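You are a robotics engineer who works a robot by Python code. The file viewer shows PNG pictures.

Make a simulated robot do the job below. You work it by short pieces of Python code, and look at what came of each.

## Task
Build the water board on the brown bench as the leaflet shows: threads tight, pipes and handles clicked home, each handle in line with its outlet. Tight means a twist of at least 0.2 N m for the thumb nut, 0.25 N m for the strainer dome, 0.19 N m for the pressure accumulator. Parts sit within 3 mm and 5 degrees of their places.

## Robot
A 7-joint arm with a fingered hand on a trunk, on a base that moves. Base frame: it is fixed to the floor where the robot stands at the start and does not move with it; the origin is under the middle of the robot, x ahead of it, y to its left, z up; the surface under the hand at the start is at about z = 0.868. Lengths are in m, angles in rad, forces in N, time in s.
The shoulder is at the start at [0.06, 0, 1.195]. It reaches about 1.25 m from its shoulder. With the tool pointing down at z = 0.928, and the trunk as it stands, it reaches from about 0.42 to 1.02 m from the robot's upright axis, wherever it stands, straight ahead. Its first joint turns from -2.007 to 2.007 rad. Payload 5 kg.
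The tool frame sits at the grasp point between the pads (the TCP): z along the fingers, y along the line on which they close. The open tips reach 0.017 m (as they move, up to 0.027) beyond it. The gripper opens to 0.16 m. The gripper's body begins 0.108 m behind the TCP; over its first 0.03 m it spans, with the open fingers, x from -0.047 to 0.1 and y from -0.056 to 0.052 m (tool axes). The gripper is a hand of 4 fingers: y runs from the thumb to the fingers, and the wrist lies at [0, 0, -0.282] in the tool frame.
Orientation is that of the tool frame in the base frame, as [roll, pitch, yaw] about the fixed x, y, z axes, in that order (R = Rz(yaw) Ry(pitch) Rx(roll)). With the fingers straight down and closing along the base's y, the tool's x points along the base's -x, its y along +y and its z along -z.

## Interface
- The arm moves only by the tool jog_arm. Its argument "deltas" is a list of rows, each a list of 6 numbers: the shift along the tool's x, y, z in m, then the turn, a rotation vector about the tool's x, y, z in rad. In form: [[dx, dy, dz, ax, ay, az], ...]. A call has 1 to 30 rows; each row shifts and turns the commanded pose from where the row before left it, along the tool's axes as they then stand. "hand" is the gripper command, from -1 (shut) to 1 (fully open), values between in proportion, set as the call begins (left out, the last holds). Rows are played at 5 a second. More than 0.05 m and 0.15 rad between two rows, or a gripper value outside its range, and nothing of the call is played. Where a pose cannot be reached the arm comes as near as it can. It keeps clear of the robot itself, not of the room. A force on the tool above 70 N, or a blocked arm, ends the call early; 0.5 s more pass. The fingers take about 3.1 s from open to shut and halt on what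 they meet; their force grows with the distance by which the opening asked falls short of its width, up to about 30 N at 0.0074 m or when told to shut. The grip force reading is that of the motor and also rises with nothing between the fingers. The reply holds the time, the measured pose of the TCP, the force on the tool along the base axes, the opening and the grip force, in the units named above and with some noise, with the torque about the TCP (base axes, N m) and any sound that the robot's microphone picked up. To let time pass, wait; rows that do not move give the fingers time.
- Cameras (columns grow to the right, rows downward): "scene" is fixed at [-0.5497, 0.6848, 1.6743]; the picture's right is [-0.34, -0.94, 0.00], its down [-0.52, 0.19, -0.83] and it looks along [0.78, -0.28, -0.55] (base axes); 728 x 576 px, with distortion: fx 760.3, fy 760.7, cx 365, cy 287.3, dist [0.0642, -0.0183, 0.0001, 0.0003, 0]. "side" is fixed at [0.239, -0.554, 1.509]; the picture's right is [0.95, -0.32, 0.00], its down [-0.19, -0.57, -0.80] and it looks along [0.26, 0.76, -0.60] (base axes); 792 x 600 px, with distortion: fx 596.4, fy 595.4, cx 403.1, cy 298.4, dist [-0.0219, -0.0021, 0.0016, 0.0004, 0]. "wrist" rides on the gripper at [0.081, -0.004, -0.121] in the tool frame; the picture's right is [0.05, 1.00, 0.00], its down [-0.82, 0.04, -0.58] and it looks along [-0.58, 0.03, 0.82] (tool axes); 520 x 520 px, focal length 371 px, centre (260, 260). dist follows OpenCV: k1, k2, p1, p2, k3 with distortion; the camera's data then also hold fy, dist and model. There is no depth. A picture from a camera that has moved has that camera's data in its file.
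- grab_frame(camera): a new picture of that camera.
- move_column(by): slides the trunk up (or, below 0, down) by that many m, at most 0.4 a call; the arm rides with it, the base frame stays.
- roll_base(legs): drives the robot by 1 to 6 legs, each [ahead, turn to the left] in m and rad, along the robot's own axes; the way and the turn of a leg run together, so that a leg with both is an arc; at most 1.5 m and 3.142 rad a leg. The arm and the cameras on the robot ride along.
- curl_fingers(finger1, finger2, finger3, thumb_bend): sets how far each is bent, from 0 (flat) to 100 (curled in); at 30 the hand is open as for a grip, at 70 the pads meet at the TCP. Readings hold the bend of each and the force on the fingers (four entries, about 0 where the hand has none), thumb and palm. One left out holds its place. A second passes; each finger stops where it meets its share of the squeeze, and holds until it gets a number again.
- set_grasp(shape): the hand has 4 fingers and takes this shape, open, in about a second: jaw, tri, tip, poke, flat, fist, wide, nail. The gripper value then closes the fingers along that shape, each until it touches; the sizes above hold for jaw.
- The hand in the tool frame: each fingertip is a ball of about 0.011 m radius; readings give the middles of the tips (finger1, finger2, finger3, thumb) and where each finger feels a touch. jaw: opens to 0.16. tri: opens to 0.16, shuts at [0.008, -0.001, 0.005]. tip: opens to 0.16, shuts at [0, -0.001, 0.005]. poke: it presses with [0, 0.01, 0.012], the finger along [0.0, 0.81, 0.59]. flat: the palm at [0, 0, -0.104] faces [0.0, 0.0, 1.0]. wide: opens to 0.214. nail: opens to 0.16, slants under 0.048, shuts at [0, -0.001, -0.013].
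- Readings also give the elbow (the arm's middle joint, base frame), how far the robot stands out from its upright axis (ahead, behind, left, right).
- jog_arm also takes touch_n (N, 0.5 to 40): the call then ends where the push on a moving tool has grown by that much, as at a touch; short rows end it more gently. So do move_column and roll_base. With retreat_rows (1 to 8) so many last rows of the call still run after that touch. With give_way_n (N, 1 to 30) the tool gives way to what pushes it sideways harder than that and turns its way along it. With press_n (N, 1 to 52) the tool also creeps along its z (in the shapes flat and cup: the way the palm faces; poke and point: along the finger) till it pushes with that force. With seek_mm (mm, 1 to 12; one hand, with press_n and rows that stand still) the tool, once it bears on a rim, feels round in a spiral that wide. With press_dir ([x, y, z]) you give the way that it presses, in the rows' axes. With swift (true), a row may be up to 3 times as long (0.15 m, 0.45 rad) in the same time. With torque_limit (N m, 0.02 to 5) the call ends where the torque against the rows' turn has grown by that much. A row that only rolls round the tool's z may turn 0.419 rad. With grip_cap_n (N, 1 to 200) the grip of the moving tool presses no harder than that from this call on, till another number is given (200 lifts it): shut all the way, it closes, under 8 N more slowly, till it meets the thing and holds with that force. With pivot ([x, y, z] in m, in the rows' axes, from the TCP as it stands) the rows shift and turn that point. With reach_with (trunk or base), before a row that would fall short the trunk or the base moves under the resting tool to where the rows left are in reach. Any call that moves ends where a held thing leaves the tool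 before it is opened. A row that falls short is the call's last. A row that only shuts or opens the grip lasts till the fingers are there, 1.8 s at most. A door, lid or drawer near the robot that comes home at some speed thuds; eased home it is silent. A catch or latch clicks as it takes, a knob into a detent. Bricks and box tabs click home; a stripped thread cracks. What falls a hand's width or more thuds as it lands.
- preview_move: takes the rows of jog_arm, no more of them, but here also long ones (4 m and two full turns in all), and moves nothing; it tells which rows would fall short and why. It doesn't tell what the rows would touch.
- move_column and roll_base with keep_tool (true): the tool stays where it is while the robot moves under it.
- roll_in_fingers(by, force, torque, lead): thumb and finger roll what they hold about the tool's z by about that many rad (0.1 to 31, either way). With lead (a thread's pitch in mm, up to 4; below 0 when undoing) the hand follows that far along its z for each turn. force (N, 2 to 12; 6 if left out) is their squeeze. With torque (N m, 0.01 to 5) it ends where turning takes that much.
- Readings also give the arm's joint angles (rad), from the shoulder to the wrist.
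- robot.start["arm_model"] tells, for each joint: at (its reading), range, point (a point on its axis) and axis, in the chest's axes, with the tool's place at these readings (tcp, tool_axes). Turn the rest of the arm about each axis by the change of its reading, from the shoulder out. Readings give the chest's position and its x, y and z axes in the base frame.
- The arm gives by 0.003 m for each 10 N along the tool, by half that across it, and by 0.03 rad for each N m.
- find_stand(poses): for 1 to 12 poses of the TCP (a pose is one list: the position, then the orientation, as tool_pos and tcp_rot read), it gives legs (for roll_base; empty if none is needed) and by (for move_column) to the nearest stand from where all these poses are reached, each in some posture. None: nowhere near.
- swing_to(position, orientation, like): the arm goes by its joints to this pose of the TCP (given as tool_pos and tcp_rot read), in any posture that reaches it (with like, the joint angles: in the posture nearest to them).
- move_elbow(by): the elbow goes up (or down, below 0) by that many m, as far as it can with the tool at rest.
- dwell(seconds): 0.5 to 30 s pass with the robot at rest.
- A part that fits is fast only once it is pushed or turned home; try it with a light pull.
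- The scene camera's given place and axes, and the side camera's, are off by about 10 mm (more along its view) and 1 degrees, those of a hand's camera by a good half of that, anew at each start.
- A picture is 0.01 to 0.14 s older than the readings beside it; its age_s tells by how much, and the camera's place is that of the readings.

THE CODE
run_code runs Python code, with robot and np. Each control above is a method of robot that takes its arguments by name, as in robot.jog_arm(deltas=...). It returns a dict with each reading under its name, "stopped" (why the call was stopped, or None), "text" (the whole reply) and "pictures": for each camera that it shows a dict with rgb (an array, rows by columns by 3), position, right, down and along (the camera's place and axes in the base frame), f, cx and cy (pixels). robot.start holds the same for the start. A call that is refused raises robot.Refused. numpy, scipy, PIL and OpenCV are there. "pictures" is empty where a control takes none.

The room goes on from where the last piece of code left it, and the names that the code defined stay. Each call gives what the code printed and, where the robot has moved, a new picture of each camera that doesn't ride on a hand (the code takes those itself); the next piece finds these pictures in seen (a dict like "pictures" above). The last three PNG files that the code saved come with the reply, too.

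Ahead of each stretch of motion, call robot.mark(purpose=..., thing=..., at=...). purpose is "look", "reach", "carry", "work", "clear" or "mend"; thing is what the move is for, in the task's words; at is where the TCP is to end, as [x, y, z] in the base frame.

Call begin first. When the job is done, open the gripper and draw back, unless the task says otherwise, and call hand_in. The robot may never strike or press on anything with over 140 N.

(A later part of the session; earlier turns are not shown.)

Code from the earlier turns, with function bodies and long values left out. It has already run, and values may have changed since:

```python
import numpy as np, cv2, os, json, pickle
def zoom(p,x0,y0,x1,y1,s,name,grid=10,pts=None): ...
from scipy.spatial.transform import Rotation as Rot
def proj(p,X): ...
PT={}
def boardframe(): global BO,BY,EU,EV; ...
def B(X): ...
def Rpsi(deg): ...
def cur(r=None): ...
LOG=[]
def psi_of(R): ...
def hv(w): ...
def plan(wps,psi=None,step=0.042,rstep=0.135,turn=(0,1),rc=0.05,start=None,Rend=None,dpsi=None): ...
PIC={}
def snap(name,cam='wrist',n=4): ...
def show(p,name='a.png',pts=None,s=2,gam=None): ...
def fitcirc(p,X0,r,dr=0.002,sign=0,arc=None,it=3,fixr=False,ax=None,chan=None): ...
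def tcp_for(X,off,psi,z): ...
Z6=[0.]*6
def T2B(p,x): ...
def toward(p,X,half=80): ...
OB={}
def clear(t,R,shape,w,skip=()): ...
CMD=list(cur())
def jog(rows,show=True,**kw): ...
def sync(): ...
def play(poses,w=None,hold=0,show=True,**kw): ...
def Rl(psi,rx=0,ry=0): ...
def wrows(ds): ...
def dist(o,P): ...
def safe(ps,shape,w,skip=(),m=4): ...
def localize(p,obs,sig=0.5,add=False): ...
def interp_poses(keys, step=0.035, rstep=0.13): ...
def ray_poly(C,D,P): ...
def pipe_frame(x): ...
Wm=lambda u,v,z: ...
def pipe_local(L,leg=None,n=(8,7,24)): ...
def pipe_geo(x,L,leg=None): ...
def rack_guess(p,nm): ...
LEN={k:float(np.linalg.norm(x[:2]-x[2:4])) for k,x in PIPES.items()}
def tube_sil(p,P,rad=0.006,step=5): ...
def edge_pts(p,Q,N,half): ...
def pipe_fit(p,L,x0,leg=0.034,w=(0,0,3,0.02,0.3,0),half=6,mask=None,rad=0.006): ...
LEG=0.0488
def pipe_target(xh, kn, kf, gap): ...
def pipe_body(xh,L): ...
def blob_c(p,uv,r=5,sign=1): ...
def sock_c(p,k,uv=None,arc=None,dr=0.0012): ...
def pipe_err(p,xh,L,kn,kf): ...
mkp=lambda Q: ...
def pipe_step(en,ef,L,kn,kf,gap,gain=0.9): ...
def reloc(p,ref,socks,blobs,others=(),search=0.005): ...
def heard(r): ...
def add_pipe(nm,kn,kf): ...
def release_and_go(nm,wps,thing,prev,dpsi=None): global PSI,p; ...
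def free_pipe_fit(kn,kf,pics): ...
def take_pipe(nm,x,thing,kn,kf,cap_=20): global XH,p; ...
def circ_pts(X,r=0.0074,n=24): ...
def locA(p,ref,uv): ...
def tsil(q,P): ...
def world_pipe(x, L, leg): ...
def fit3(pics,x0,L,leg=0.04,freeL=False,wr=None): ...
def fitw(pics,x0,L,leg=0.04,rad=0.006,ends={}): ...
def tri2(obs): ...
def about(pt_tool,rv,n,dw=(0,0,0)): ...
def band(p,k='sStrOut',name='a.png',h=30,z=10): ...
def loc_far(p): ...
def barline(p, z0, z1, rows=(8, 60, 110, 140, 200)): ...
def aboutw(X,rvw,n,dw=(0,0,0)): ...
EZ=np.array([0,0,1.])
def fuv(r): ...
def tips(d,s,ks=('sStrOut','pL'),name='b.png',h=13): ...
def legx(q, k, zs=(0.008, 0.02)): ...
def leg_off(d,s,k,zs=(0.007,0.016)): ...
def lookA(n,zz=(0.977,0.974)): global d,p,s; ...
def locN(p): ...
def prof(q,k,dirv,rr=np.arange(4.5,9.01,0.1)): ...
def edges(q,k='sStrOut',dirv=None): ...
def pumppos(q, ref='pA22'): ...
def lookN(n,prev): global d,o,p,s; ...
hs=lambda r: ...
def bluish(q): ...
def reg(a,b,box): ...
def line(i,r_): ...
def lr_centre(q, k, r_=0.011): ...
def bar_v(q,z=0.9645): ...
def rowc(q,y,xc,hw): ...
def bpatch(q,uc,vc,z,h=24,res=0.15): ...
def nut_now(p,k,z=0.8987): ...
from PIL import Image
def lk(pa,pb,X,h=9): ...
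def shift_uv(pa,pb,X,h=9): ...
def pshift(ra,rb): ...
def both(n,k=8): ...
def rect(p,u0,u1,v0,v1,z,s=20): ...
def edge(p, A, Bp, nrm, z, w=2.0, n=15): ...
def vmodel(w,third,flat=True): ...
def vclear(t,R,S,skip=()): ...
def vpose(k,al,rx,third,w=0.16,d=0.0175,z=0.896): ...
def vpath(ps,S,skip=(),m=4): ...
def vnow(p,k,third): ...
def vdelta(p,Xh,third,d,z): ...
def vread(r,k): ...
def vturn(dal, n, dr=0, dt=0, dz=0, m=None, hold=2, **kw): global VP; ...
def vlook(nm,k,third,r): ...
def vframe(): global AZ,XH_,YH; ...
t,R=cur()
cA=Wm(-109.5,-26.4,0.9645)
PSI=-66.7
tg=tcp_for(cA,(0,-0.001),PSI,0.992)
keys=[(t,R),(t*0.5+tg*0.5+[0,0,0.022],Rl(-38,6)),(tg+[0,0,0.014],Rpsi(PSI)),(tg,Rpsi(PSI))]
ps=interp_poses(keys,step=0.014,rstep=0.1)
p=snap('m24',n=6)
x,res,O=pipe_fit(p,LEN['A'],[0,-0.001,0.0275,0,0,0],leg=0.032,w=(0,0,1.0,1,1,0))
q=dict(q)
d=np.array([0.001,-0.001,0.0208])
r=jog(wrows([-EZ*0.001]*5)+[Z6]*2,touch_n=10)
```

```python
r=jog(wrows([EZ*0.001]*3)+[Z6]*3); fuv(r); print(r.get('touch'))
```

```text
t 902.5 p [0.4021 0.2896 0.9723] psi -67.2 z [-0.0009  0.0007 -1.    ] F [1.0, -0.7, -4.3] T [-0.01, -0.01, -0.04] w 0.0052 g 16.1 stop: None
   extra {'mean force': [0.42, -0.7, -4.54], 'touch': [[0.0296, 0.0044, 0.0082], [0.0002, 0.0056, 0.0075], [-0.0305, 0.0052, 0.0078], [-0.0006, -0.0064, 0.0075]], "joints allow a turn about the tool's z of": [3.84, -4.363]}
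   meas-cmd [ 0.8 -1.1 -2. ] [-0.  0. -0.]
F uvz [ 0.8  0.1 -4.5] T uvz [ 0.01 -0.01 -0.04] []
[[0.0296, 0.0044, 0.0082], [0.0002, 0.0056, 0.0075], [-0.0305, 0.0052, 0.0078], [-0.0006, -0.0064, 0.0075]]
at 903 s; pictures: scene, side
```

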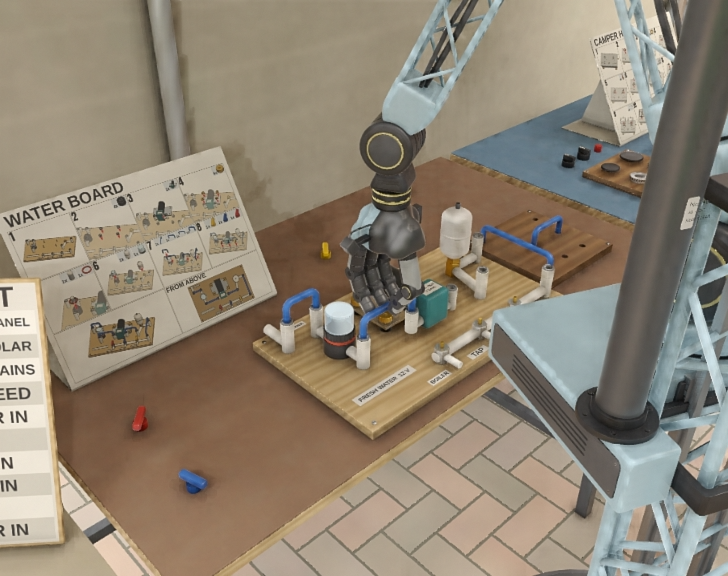

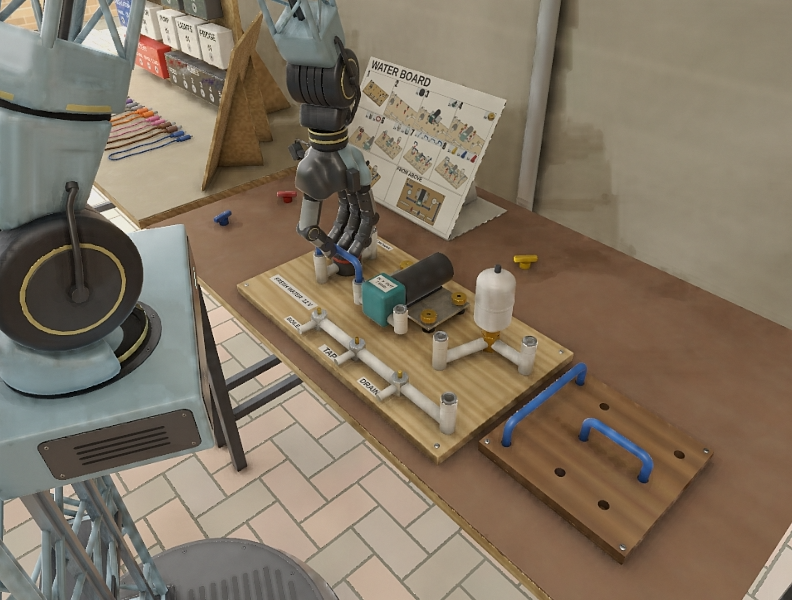

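```python
PT['pL_old']=PT['pL'].copy(); PT['pR2_old']=PT['pR2'].copy()
PT['pL']=PT['pL']+EU*0.00065+EV*0.0005; PT['pR2']=PT['pR2']+EU*0.00065+EV*0.0005
print(B(PT['pR2']),B(PT['sAccIn']),LEN,LEG)
x=release_and_go('B',[Wm(-70,-40,1.025),Wm(150,-55,1.025),Wm(330,-15,1.0)],'pipe between pump and accumulator','pipe between strainer and pump')
print([heard(l) for l in LOG[-2:]])
```

```text
[ 51.5969 -27.3442 928.    ] [141.1487 -27.0992 929.0417] {'C': 0.06514437280079621, 'B': 0.08970004576990884, 'A': 0.1148613234533759, 'L': 0.16959537037937306} 0.0488
t 904.0 p [0.4014 0.2913 1.0022] psi -67.1 z [ 0.0014  0.006  -1.    ] F [-0.3, 0.3, 0.2] T [0.03, 0.04, 0.04] w 0.0277 g 0.1 stop: None
   extra {"joints allow a turn about the tool's z of": [3.665, -4.363]}
   meas-cmd [-0.7  1.7  3.9] [-0.0042  0.004  -0.002 ]
at grip (27.0, 'rack')
clearance (18.2, 'pipeB')
t 907.3 p [ 0.6522 -0.1804  0.9376] psi -67.2 z [-0.0025 -0.0032 -1.    ] F [0.6, 0.4, -0.1] T [-0.04, 0.0, 0.01] w 0.0275 g 0.0 stop: None
   extra {'mean force': [0.39, -0.28, -0.7], "joints allow a turn about the tool's z of": [4.538, -3.142]}
   meas-cmd [ 0.8 -1.7 -2.4] [ 0.0036 -0.002   0.0055]
   err mm [ 0.8 -1.7 -2.4] rows 14
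[ 0.5 -1.9 29.6 -4.4  2.5 -4.1] [-0.2 -1.  32.9 -4.6  2.5 -3.6] 0.09499901843753678 154
[[], []]
at 907 s; pictures: scene, side, a.png
```

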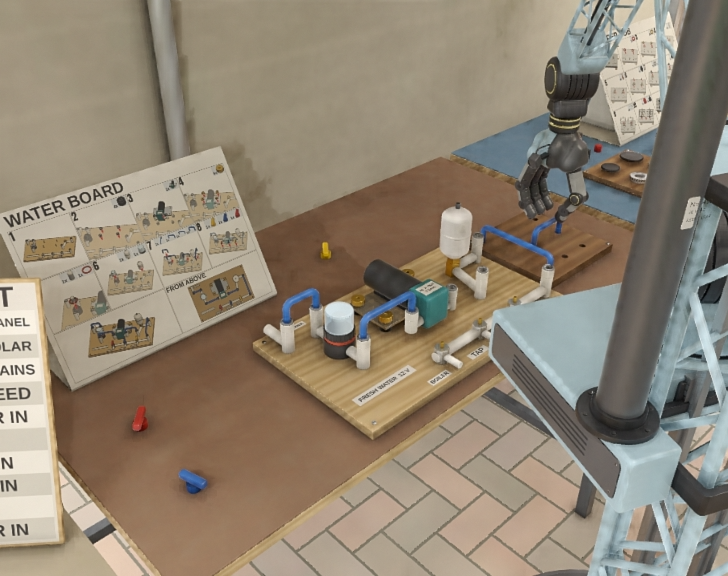

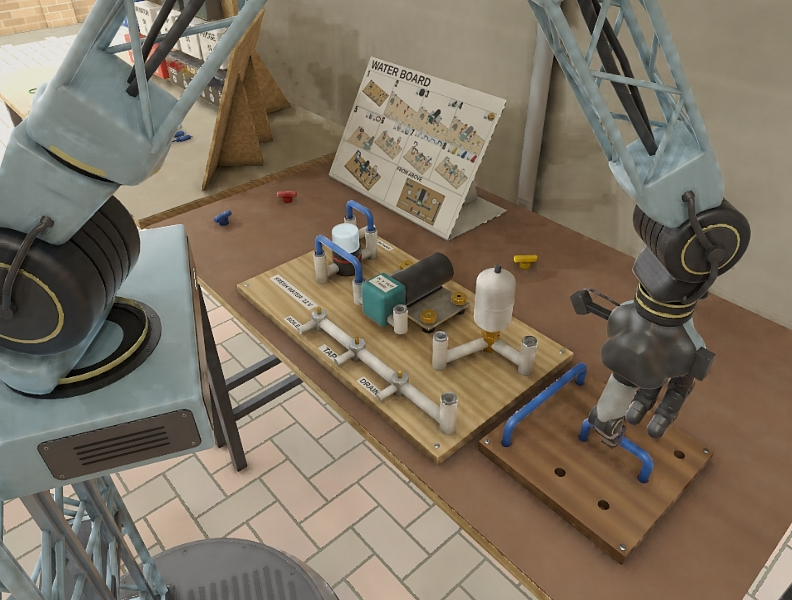

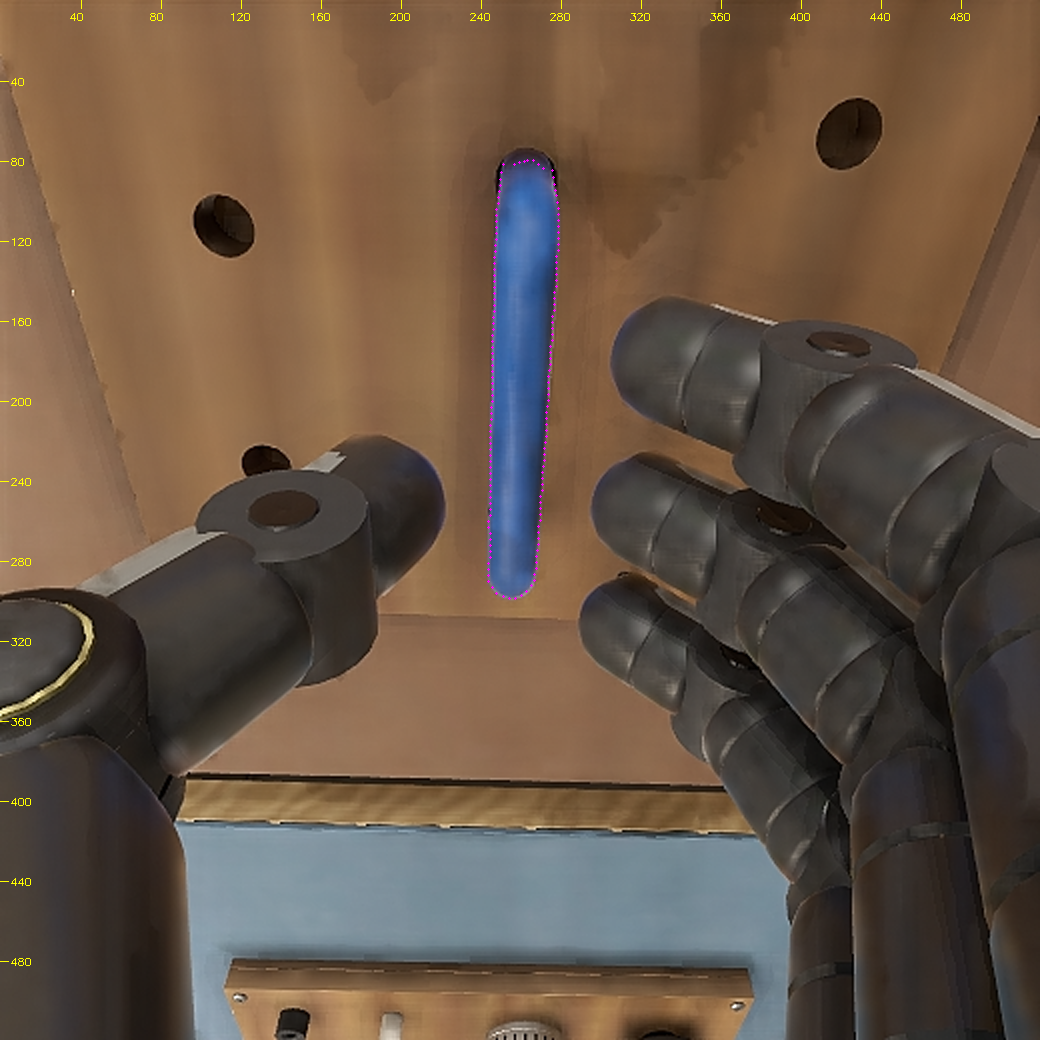

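```python
d=np.array([0.0004,-0.0003,0.0225]); yaw=-0.003
r=jog([np.r_[d*0.55,0,0,yaw*0.6],np.r_[d*0.35,0,0,yaw*0.4],np.r_[d*0.1,0,0,0]])
p=snap('pB2'); x,res,O=pipe_fit(p,LEN['B'],[0,-0.001,0.0072,0,0,0],leg=0.037,w=(0,0,0.7,1,1,0)); print('straddle',np.round(x*1000,1),res,np.round(rack_guess(p,'B')*1000,1))
assert abs(x[1]+0.001)<0.0022 and abs(x[2]-0.0095)<0.003
r=jog([Z6]*5,hand=-1,grip_cap_n=20); print(r['fingertips'],r.get('touch'),r['finger forces'])
assert 0.003<r['gripper_width']<0.013
for k in ('pipe','leg1','leg2'): OB.pop(k+'B',None)
m=(PT['pR2']+PT['sAccIn'])/2; robot.mark(purpose='carry',thing='pipe between pump and accumulator',at=[float(m[0]),float(m[1]),0.972]); sync()
r=jog(wrows([(0,0,0.004),(0,0,0.008),(0,0,0.012),(0,0,0.022),(0,0,0.018)])+[Z6]); print(r.get('touch'),r['finger forces'])
p=snap('pB3',n=6); both('pB3'); x,res,O=pipe_fit(p,LEN['B'],[x[0],-0.001,0.0076,0,0,0],leg=0.048,w=(0,0,2,0.01,0.1,0)); print('held',np.round(x*1000,1),res)
zoom(p,160,0,380,400,3,'a.png',pts=O)
```

```text
t 908.2 p [ 0.6504 -0.1785  0.9159] psi -67.2 z [-0.0018 -0.0051 -1.    ] F [0.0, -1.1, 0.4] T [0.03, 0.02, -0.02] w 0.0275 g 0.0 stop: None
   extra {"joints allow a turn about the tool's z of": [4.538, -3.142]}
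   meas-cmd [-0.7  0.4 -1. ] [ 0.0027 -0.0035  0.0072]
straddle [-0.1 -0.5 10.1 -0.5 -0.1 -3.3] 0.0741378513681671 [-0.2  0.4  7.8 -2.5  2.3 -2.3]
t 910.4 p [ 0.6504 -0.1784  0.9161] psi -67.2 z [-0.0018 -0.0051 -1.    ] F [0.4, -0.5, 0.3] T [0.03, -0.03, 0.06] w 0.0073 g 20.1 stop: None
   extra {'mean force': [0.16, 0.06, 0.05], 'touch': [[0.03, 0.0049, 0.0077], [-0.0004, 0.0044, 0.0083], [-0.03, 0.0042, 0.0082], [-0.0002, -0.0062, 0.0069]], "joints allow a turn about the tool's z of": [4.538, -3.142]}
   meas-cmd [-0.6  0.4 -0.6] [ 0.002  -0.0026  0.0054]
[[0.0296, 0.013, 0.0059], [-0.0003, 0.0137, 0.006], [-0.0299, 0.0132, 0.0061], [-0.0003, -0.0154, 0.0028]] [[0.03, 0.0049, 0.0077], [-0.0004, 0.0044, 0.0083], [-0.03, 0.0042, 0.0082], [-0.0002, -0.0062, 0.0069]] [5.4, 5.8, 5.7, 0.0, 15.5, 0.1]
t 912.0 p [ 0.6515 -0.1785  0.9811] psi -67.2 z [-0.0018 -0.0051 -1.    ] F [0.1, -0.7, -0.3] T [-0.01, 0.01, 0.0] w 0.0073 g 20.0 stop: None
   extra {'touch': [[0.0298, 0.0046, 0.0077], [-0.0002, 0.0046, 0.008], [-0.031, 0.0055, 0.0084], [-0.0007, -0.0063, 0.0072]], "joints allow a turn about the tool's z of": [4.538, -3.142]}
   meas-cmd [ 1.1 -0.1  1. ] [0. 0. 0.]
[[0.0298, 0.0046, 0.0077], [-0.0002, 0.0046, 0.008], [-0.031, 0.0055, 0.0084], [-0.0007, -0.0063, 0.0072]] [5.4, 5.6, 5.6, 0.0, 16.0, 0.2]
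held [ 1.  -1.7  8.8 -5.7  1.4  6.7] 0.10104100877762452
at 912 s; pictures: scene, side, a.png
```

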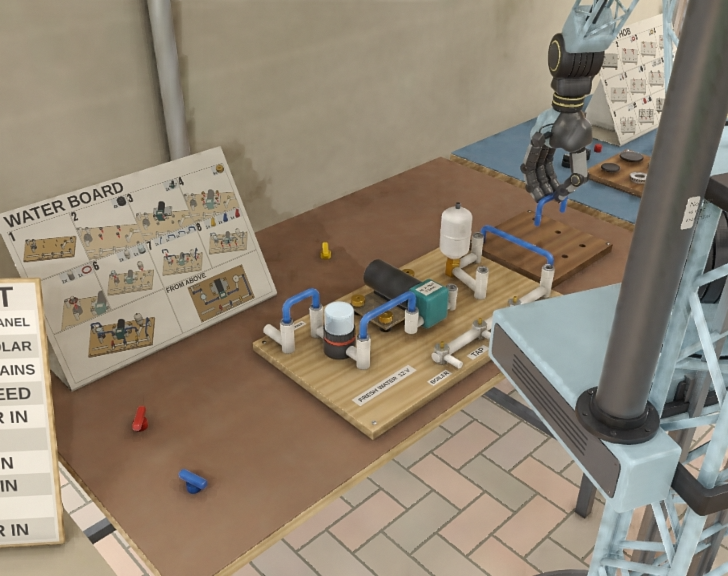

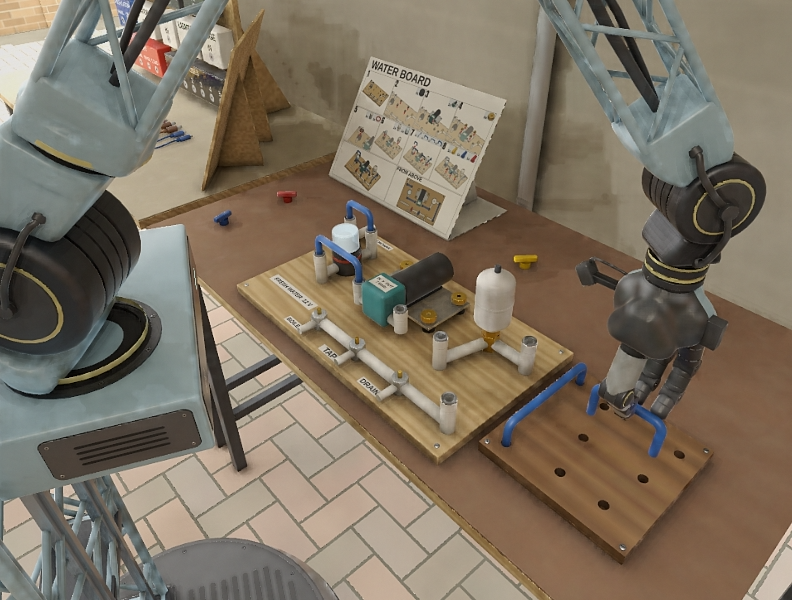

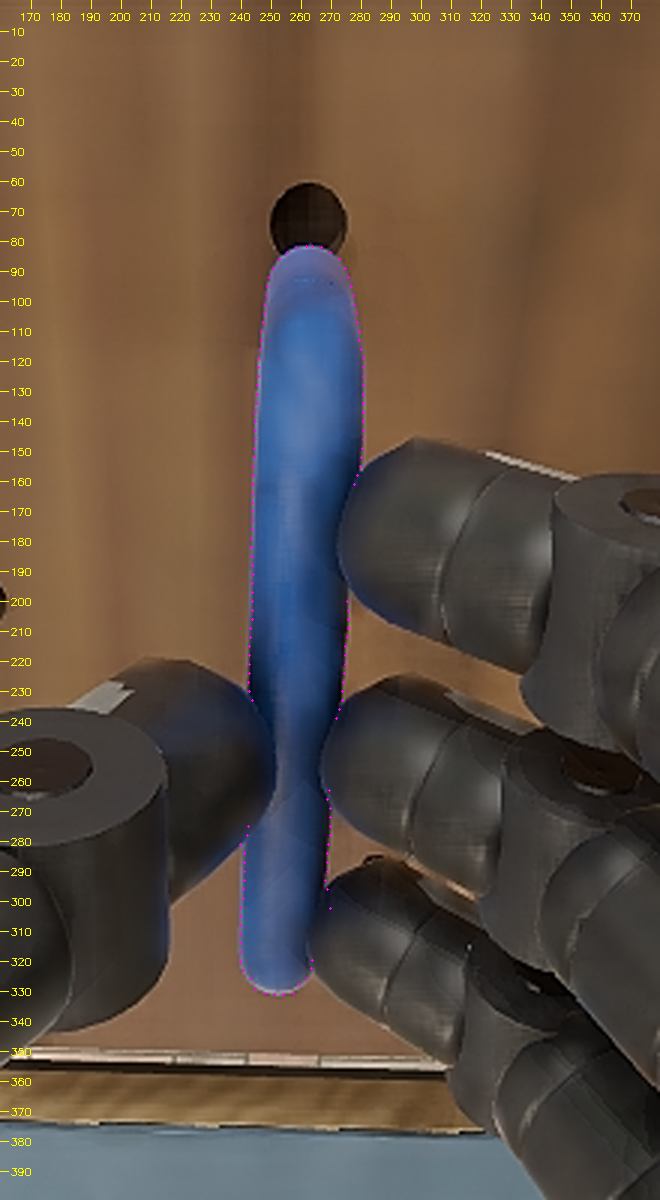

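```python
x,res,O=pipe_fit(p,LEN['B'],[0.0005,-0.0015,0.0093,0,0,0],leg=0.048,w=(0,0,2,0.01,0.1,0)); print('held',np.round(x*1000,1),res); XH=x
xw=np.r_[T2B(p,x[:3]),0,0,0]
tg,Rg=pipe_target(XH,'pR2','sAccIn',0.008); PSI=psi_of(Rg); tilt=Rot.from_matrix(Rpsi(PSI).T@Rg).as_rotvec(); print(B(tg),PSI,tilt)
print([clear(np.r_[tg[:2],z],Rg,'jaw',w) for z in (0.99,0.972) for w in (0.007,0.028)])
ps=plan([Wm(350,-10,1.012),Wm(260,-42,1.012),Wm(150,-42,1.012),tg+[0,0,0.018],tg],PSI,start=tuple(CMD),step=0.04,rc=0.04,Rend=tilt)
safe(ps,'jaw',0.007)
# the pipe's own legs against the obstacles
def legclear(ps,xh,L,skip=()):
    out=[]
    for a,A in ps:
        P=a+pipe_geo(xh,L)@A.T; Pb=np.c_[(P-BO)@EU,(P-BO)@EV,P[:,2]]*1000
        out.append(min((round(float(dist(o,Pb).min()-6),1),n) for n,o in OB.items() if n not in skip))
    return out
print(legclear(ps,XH,LEN['B']))
```

```text
held [ 1.  -1.7  9.2 -5.6 -2.   7.3] 0.09465768144585043
[ 97.4066 -25.414  994.9718] -66.12217275927152 [0.0056 0.0021 0.    ]
[(22.2, 'acc'), (16.4, 'acc'), (15.5, 'acc'), (11.3, 'acc')]
clearance (23.9, 'acc')
[(39.7, 'pipeL'), (26.5, 'pipeL'), (37.8, 'pipeL'), (43.5, 'pipeL'), (34.7, 'pipeL'), (30.5, 'sAccIn'), (19.6, 'sAccIn'), (36.2, 'sAccIn'), (17.2, 'pR'), (2.0, 'pR')]
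at 912 s; pictures: none, as the robot has not moved
```

```python
r=play(ps,hold=2)
p=snap('pB4',n=8); both('pB4'); show(p,'a.png')
x,res,O=pipe_fit(p,LEN['B'],XH,leg=0.048,w=(0,0,2,0.01,0.1,0)); print('held',np.round(x*1000,1),res)
Image.fromarray(tips(PIC['pB4s'],PIC['pB4c'],('pR2','sAccIn'))).save('b.png')
```

```text
t 914.7 p [0.4805 0.0981 0.9957] psi -65.6 z [-0.0062  0.0049 -1.    ] F [0.6, 0.2, 0.0] T [-0.02, -0.03, 0.03] w 0.0064 g 20.2 stop: None
   extra {'mean force': [-0.14, 0.35, -0.34], 'touch': [[0.0303, 0.0051, 0.008], [0.0001, 0.0055, 0.008], [-0.0299, 0.0046, 0.0074], [0.0003, -0.0059, 0.0069]], "joints allow a turn about the tool's z of": [4.363, -4.014]}
   meas-cmd [-3.1 -2.5  0.7] [-0.002   0.0049 -0.0095]
   err mm [-3.1 -2.5  0.7] rows 10
held [  1.1  -1.5  10.  -16.   -4.7   5.8] 0.16297822083906952
at 915 s; pictures: scene, side, a.png, b.png
```

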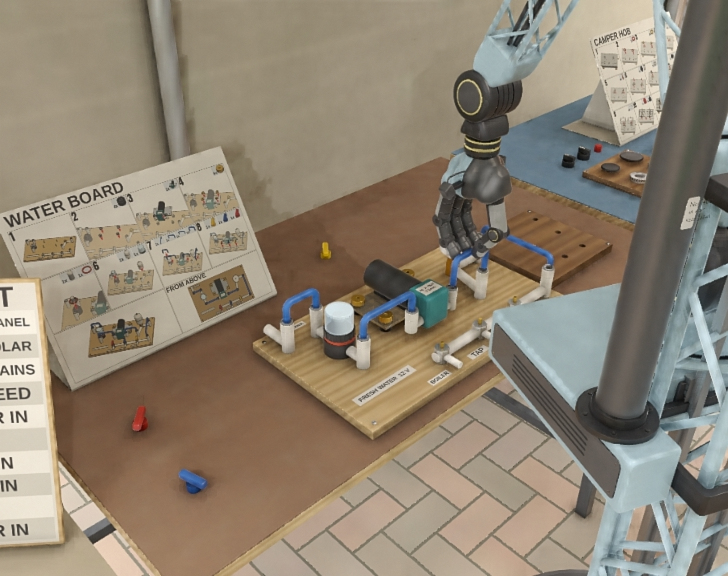

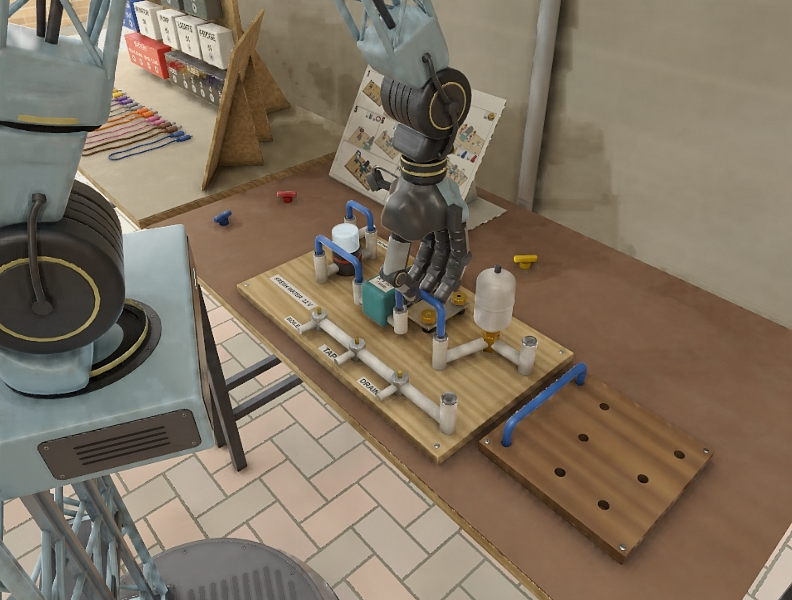

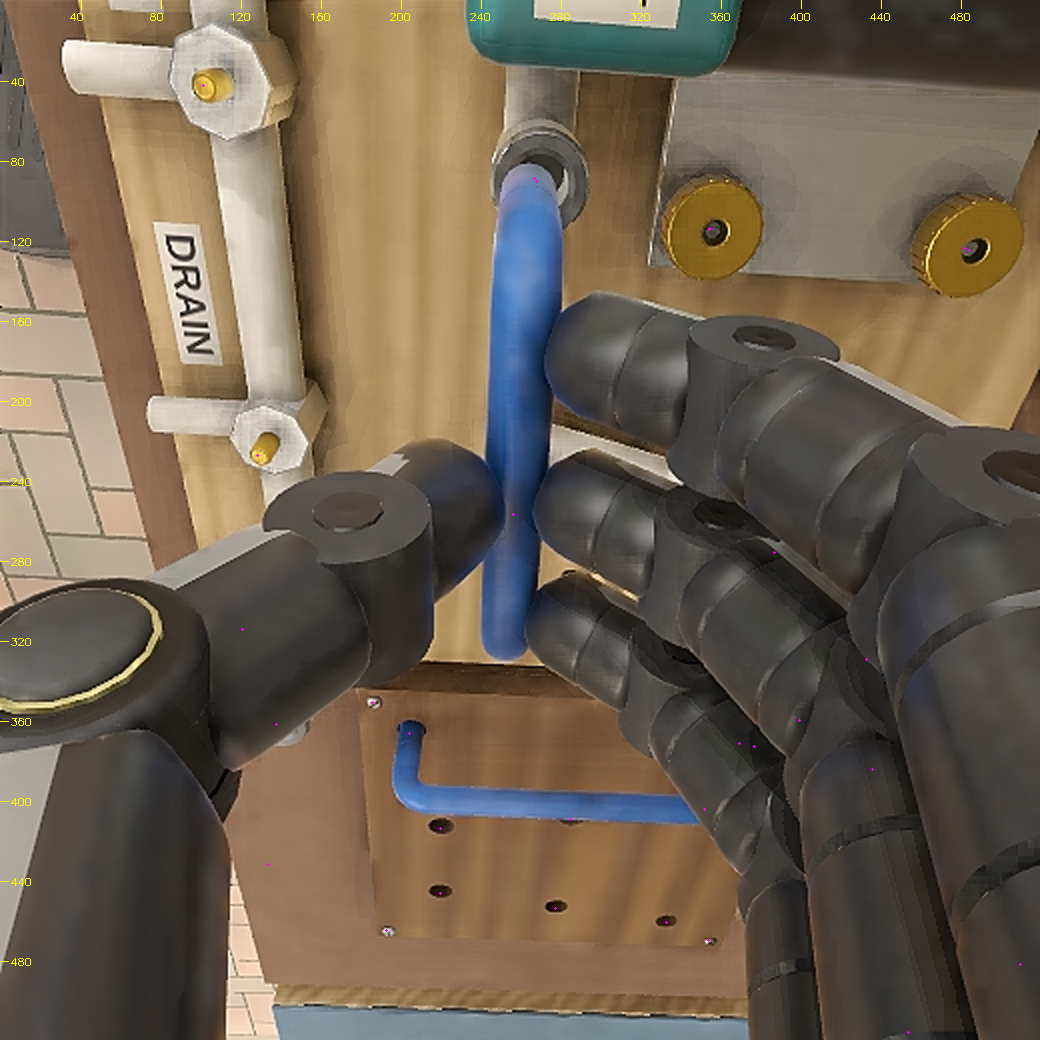

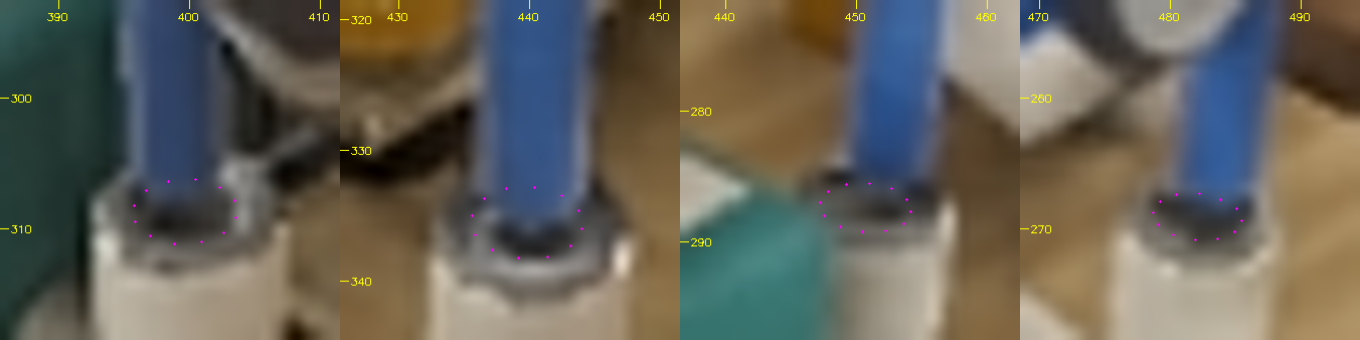

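```python
def stem_c(q,k):
    X,r_,res,E=fitcirc(q,PT[k],0.003,dr=0.0015,chan=(-0.5,-0.5,1.2),it=3,fixr=True,arc=(toward(q,PT[k],0)[0]+100,toward(q,PT[k],0)[0]+260)); return tuple(proj(q,X))
def nut_c(q,k):
    X0=np.r_[PT[k][:2],0.8989]; a=toward(q,X0,0)[0]
    Xr,r2,res2,E=fitcirc(q,X0,0.0127,dr=0.002,chan=(-0.3,-1,1.2),it=4,arc=(a+100,a+260),fixr=True); return tuple(proj(q,Xr))
PT['nNR']=np.r_[PT['stNR'][:2],0.8989]; PT['nFR']=np.r_[PT['stFR'][:2],0.8989]; PT['nNL']=np.r_[PT['stNL'][:2],0.8989]; PT['nFL']=np.r_[PT['stFL'][:2],0.8989]
def locB(p):
    q=dict(p); q.pop('extra',None); o={}
    for k,r_ in [('rNL',3.0),('rNR',2.6),('rFR',2.4)]: o[k]=blob_c(q,proj(q,PT[k]),r_+1.5); o[k]=blob_c(q,o[k],r_)
    for k in ('v2','v3'): o[k]=stem_c(q,k)
    for k in ('nNR','nFR'): o[k]=nut_c(q,k)
    localize(p,o); return o
def near_sock(p,k,X0=None):
    X=PT[k] if X0 is None else X0; a=toward(p,X,0)[0]
    X1,r_,res,E=fitcirc(p,X,0.0105,dr=0.0018,sign=0,it=3,fixr=True,arc=(a-100,a+100)); X2,r_,res2,E2=fitcirc(p,X1,0.0074,dr=0.0008,sign=0,it=2,fixr=True,arc=(a-70,a+70))
    print(k,'outer',np.round(B(X1),2),'chamfer',np.round(B(X2),2),'PT',np.round(B(PT[k]),2),round(res*1000,2),round(res2*1000,2)); return X2,np.r_[E,E2]
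o=locB(p); PT['pR2'][2]=0.929
X2,E=near_sock(p,'pR2')
x,res,O=pipe_fit(p,LEN['B'],XH,leg=0.048,w=(0,0,2,0.01,0.1,0)); print('held',np.round(x*1000,1),res)
en,ef=pipe_err(p,XH,LEN['B'],'pR2','sAccIn'); print('uv',np.round([en@EU,en@EV,ef@EU,ef@EV],4)*1000)
en,ef=pipe_err(p,x,LEN['B'],'pR2','sAccIn'); print('uv',np.round([en@EU,en@EV,ef@EU,ef@EV],4)*1000)
x3,RD=fit3([p,PIC['pB4s'],PIC['pB4c']],np.r_[T2B(p,XH[:3]),0,0,0],LEN['B'],leg=0.04)
zoom(p,230,45,310,135,10,'a.png',pts=np.r_[E,O]); show(p,'b.png',pts=list(o.values()))
```

```text
extra [-0.5 -0.4  0.3  0.1 -1.4  0.2] res [ 0.1  0.3 -0.2 -0.2  0.6 -0.1  0.2 -0.5 -0.2  0.4  0.2 -0.4 -0.6  0.6]
pR2 outer [ 52.17 -26.88 929.  ] chamfer [ 51.79 -27.04 929.  ] PT [ 51.6  -27.34 929.  ] 0.08 0.05
held [  1.1  -1.5  10.  -16.1  -4.9   5.5] 0.17238316827999836
near err [ 2.4  1.9 -9.2] far err [ 1.5  1.7 -8.4] leg axis [-0.003  0.008 -1.   ]
uv [-0.8  2.9 -1.   2.1]
near err [ 1.7  1.7 -8.2] far err [ 0.7  1.4 -7.7] leg axis [ 0.008  0.01  -1.   ]
uv [-0.9  2.3 -1.   1.2]
rot [-0.01   0.004 -0.027] L 89.7 near tip [ 52.5 -29.7 938.7] far tip [142.2 -28.3 938.3] [(130, 0.23), (48, 0.3), (60, 0.32)]
at 915 s; pictures: a.png, b.png
```

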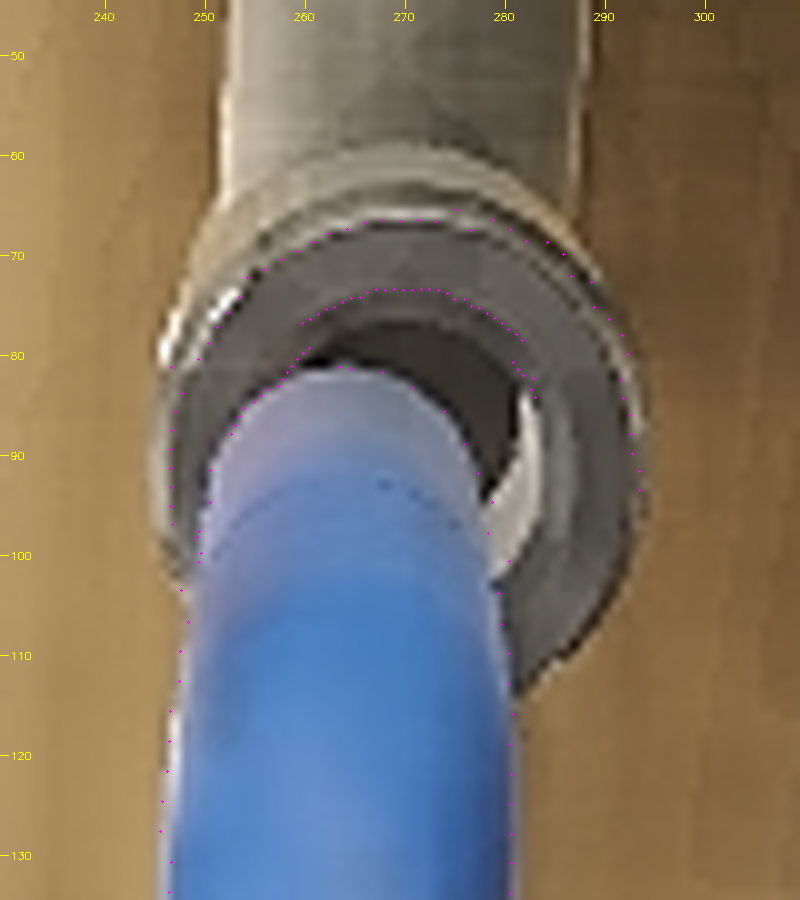

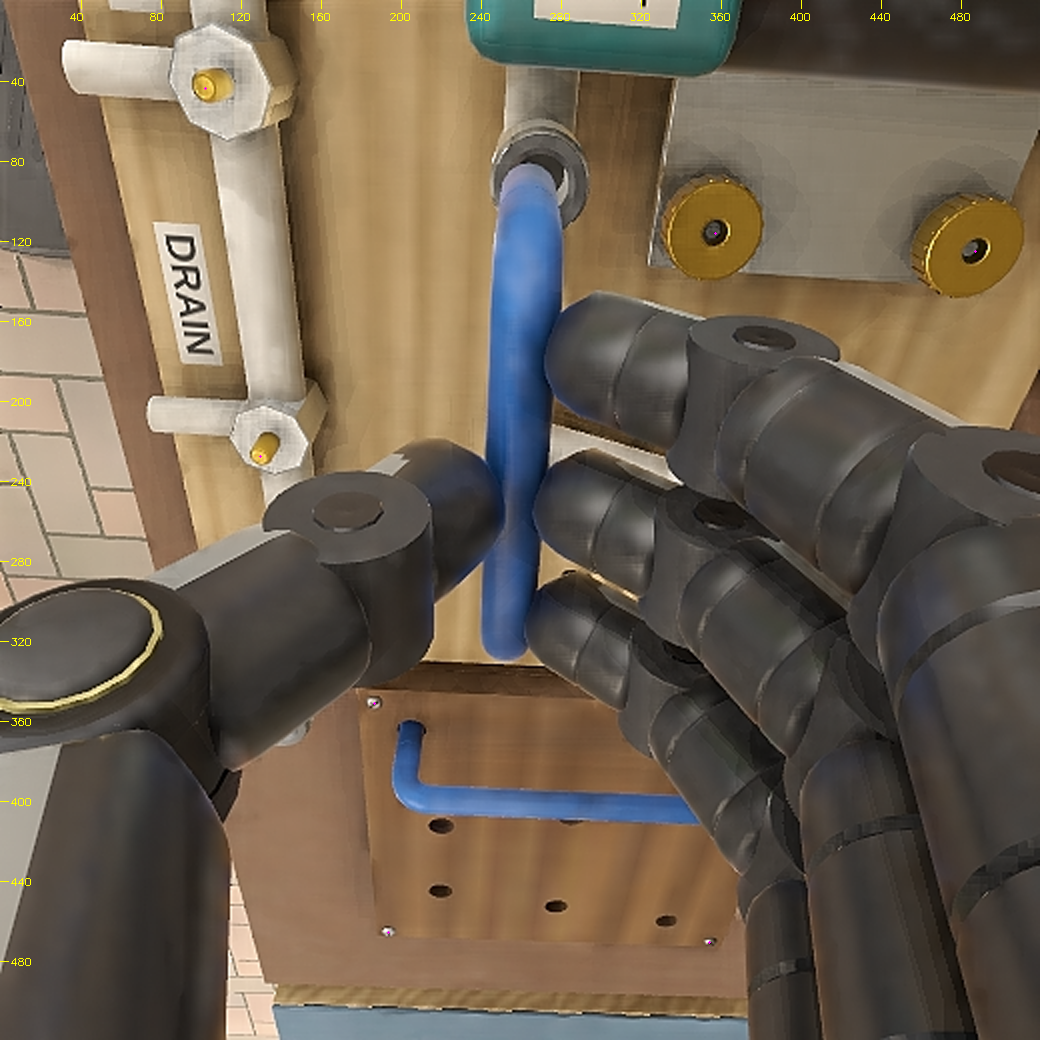

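```python
PT['pR2']=Wm(51.8,-27.05,0.929)
sync()
def wstep(du,dv,dz,yaw=0,pitch=0,roll=0,fr=(0.65,0.35)):
    R=CMD[1]; d=EU*du/1000+EV*dv/1000+EZ*dz/1000; rv=EZ*yaw+EV*pitch+EU*roll
    return [np.r_[R.T@d*f,R.T@rv*f] for f in fr]
r=jog(wstep(-0.85,2.1,-6.0,yaw=-0.013)+[Z6]*2)
def Bcheck(nm):
    global p
    p=snap(nm,n=8); both(nm); o=locB(p); X2,E=near_sock(p,'pR2')
    x,res,O=pipe_fit(p,LEN['B'],XH,leg=0.048,w=(0,0,2,0.01,0.1,0)); print('held',np.round(x*1000,1),res)
    for xx in (XH,x):
        en,ef=pipe_err(p,xx,LEN['B'],'pR2','sAccIn'); print('uv',np.round([en@EU,en@EV,ef@EU,ef@EV],4)*1000)
    x3,RD=fit3([p,PIC[nm+'s'],PIC[nm+'c']],np.r_[T2B(p,XH[:3]),0,0,0],LEN['B'],leg=0.04)
    zoom(p,225,45,305,135,10,'a.png',pts=np.r_[E,O]); Image.fromarray(tips(PIC[nm+'s'],PIC[nm+'c'],('pR2','sAccIn'))).save('b.png')
Bcheck('pB5')
```

```text
t 915.6 p [0.4835 0.0984 0.99  ] psi -66.3 z [-0.0087  0.006  -0.9999] F [0.5, 0.2, -0.6] T [0.0, 0.0, 0.01] w 0.0064 g 20.3 stop: None
   extra {'mean force': [0.45, 0.17, -0.04], 'touch': [[0.0304, 0.0051, 0.0088], [-0.0004, 0.0048, 0.0076], [-0.0303, 0.0045, 0.0075], [-0.0002, -0.0061, 0.0065]], "joints allow a turn about the tool's z of": [4.363, -4.014]}
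   meas-cmd [ 1.4 -1.3  0.3] [ 0.002  0.002 -0.001]
extra [ 0.7 -0.  -0.   2.7 -0.5  0.1] res [-0.4  0.3  0.4 -0.3  0.2 -0.4  0.2 -0.5 -0.2  0.5  0.4 -0.3 -0.3  0.6]
pR2 outer [ 50.69 -26.96 929.  ] chamfer [ 51.67 -27.13 929.  ] PT [ 51.8  -27.05 929.  ] 0.12 0.06
held [  0.5  -1.5  10.4 -13.6  -5.4   6.3] 0.17731142315042603
near err [ 0.4  0.6 -2.9] far err [-0.   0.8 -2.1] leg axis [-0.003  0.008 -1.   ]
uv [-0.4  0.6 -0.7  0.3]
near err [-0.4  1.  -1.5] far err [-0.9  1.1 -1. ] leg axis [ 0.006  0.008 -1.   ]
uv [-1.   0.  -1.4 -0.4]
rot [-0.008  0.024 -0.018] L 89.7 near tip [ 51.6 -27.1 933.3] far tip [141.3 -26.6 931.1] [(123, 0.25), (52, 0.45), (58, 0.37)]
at 916 s; pictures: scene, side, a.png, b.png
```

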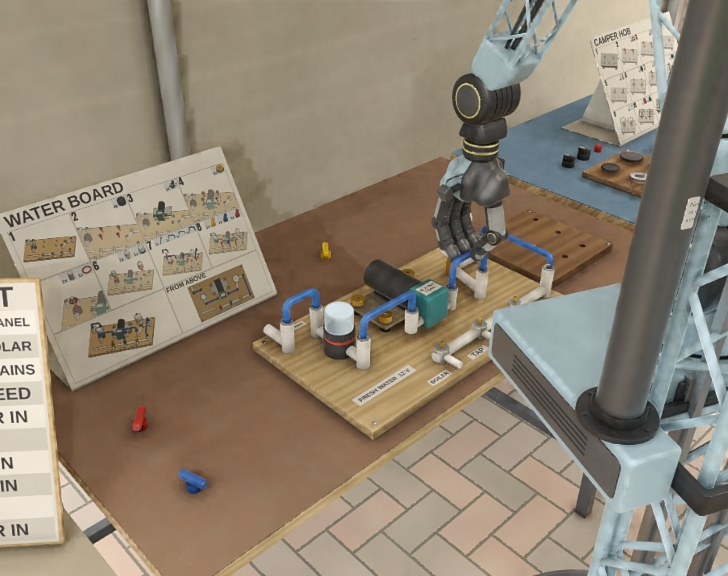

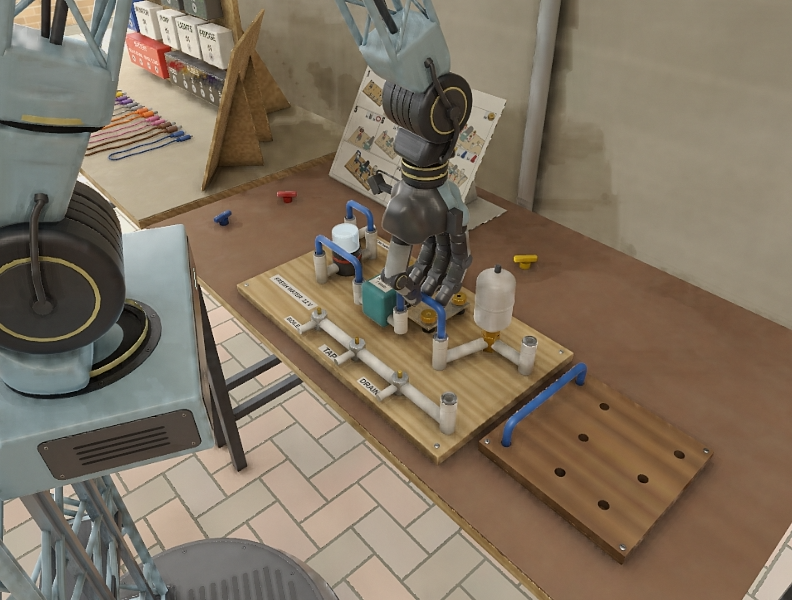

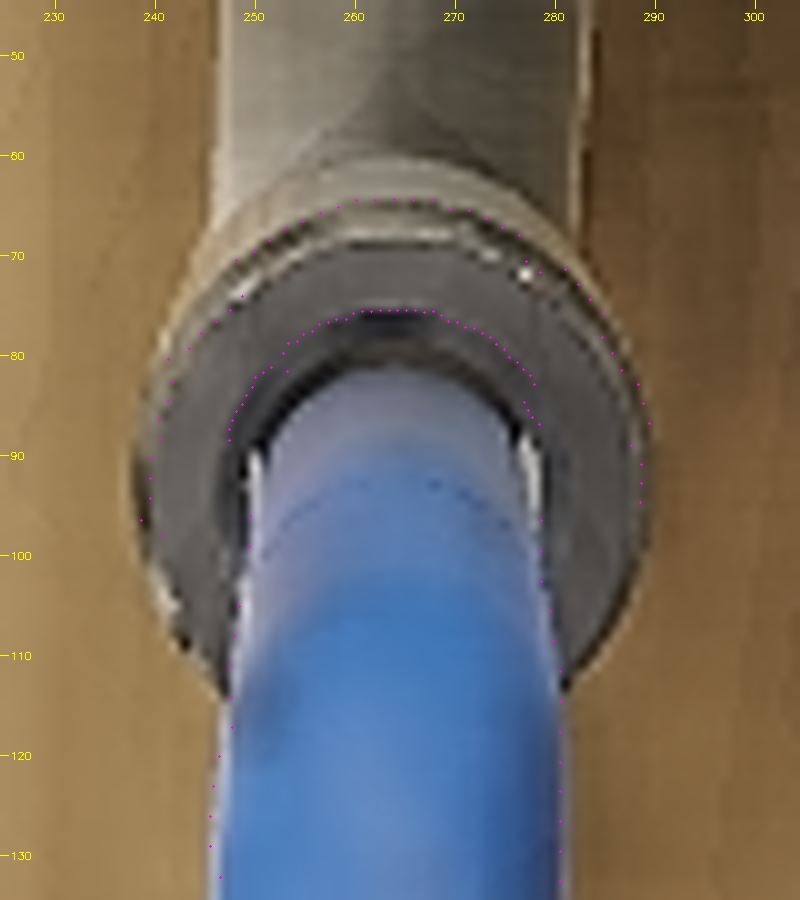

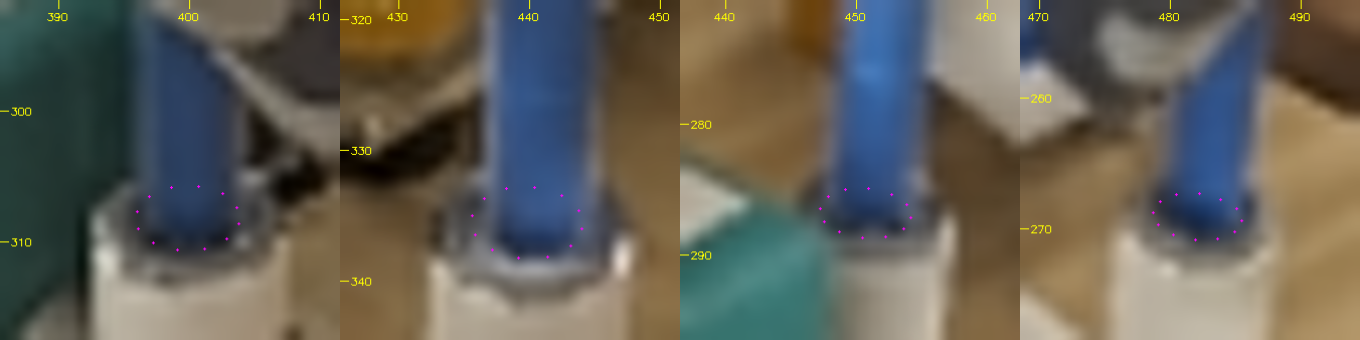

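```python
robot.mark(purpose='work',thing='pipe between pump and accumulator',at=[float(cur()[0][0]),float(cur()[0][1]),0.972])
r=jog(wrows([-EU*0.00045-EZ*0.001,-EZ*0.0015]+[-EZ*0.002]*3+[-EZ*0.003]*4),touch_n=4); print(heard(r),r.get('touch'))
Bcheck('pB6')
```

```text
t 916.9 p [0.4824 0.0996 0.9852] psi -66.1 z [-0.0069  0.0068 -1.    ] F [-0.1, 0.5, 1.2] T [-0.07, -0.01, 0.0] w 0.0002 g 18.9 stop: stopped in row 5: the held thing left the tool; the commanded pose is now the measured one
   extra {"joints allow a turn about the tool's z of": [4.363, -4.014], 'stopped in row 5': 'the held thing left the tool; the commanded pose is now the measured one'}
   meas-cmd [ 0.1 -0.2 15.9] [-0.0005  0.0015 -0.0038]
['stopped in row 5: the held thing left the tool; the commanded pose is now the measured one'] None
extra [-0.2 -0.   0.5  0.7  0.2 -2. ] res [-0.2  0.3  0.5 -0.1  0.8 -0.4  0.1 -0.5 -0.2  0.2  0.2 -0.3 -0.6  0.9]
pR2 outer [ 50.68 -27.62 929.  ] chamfer [ 51.6  -27.17 929.  ] PT [ 51.8  -27.05 929.  ] 0.16 0.06
held [  0.5  -2.2   9.6 -21.   -3.4  26.1] 0.26260687476066263
near err [ 1.1 -0.1  1.5] far err [0.5 0.  2.3] leg axis [-0.003  0.007 -1.   ]
uv [0.5 1.  0.2 0.5]
near err [-0.2  0.   2. ] far err [0.8 0.8 2.6] leg axis [ 0.012  0.012 -1.   ]
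uv [-0.1 -0.2 -0.4  1. ]
rot [ 0.007  0.011 -0.005] L 89.7 near tip [ 52.3 -27.3 916.6] far tip [142.  -28.  915.6] [(55, 0.22), (60, 0.53), (70, 0.58)]
at 917 s; pictures: scene, side, a.png, b.png
```

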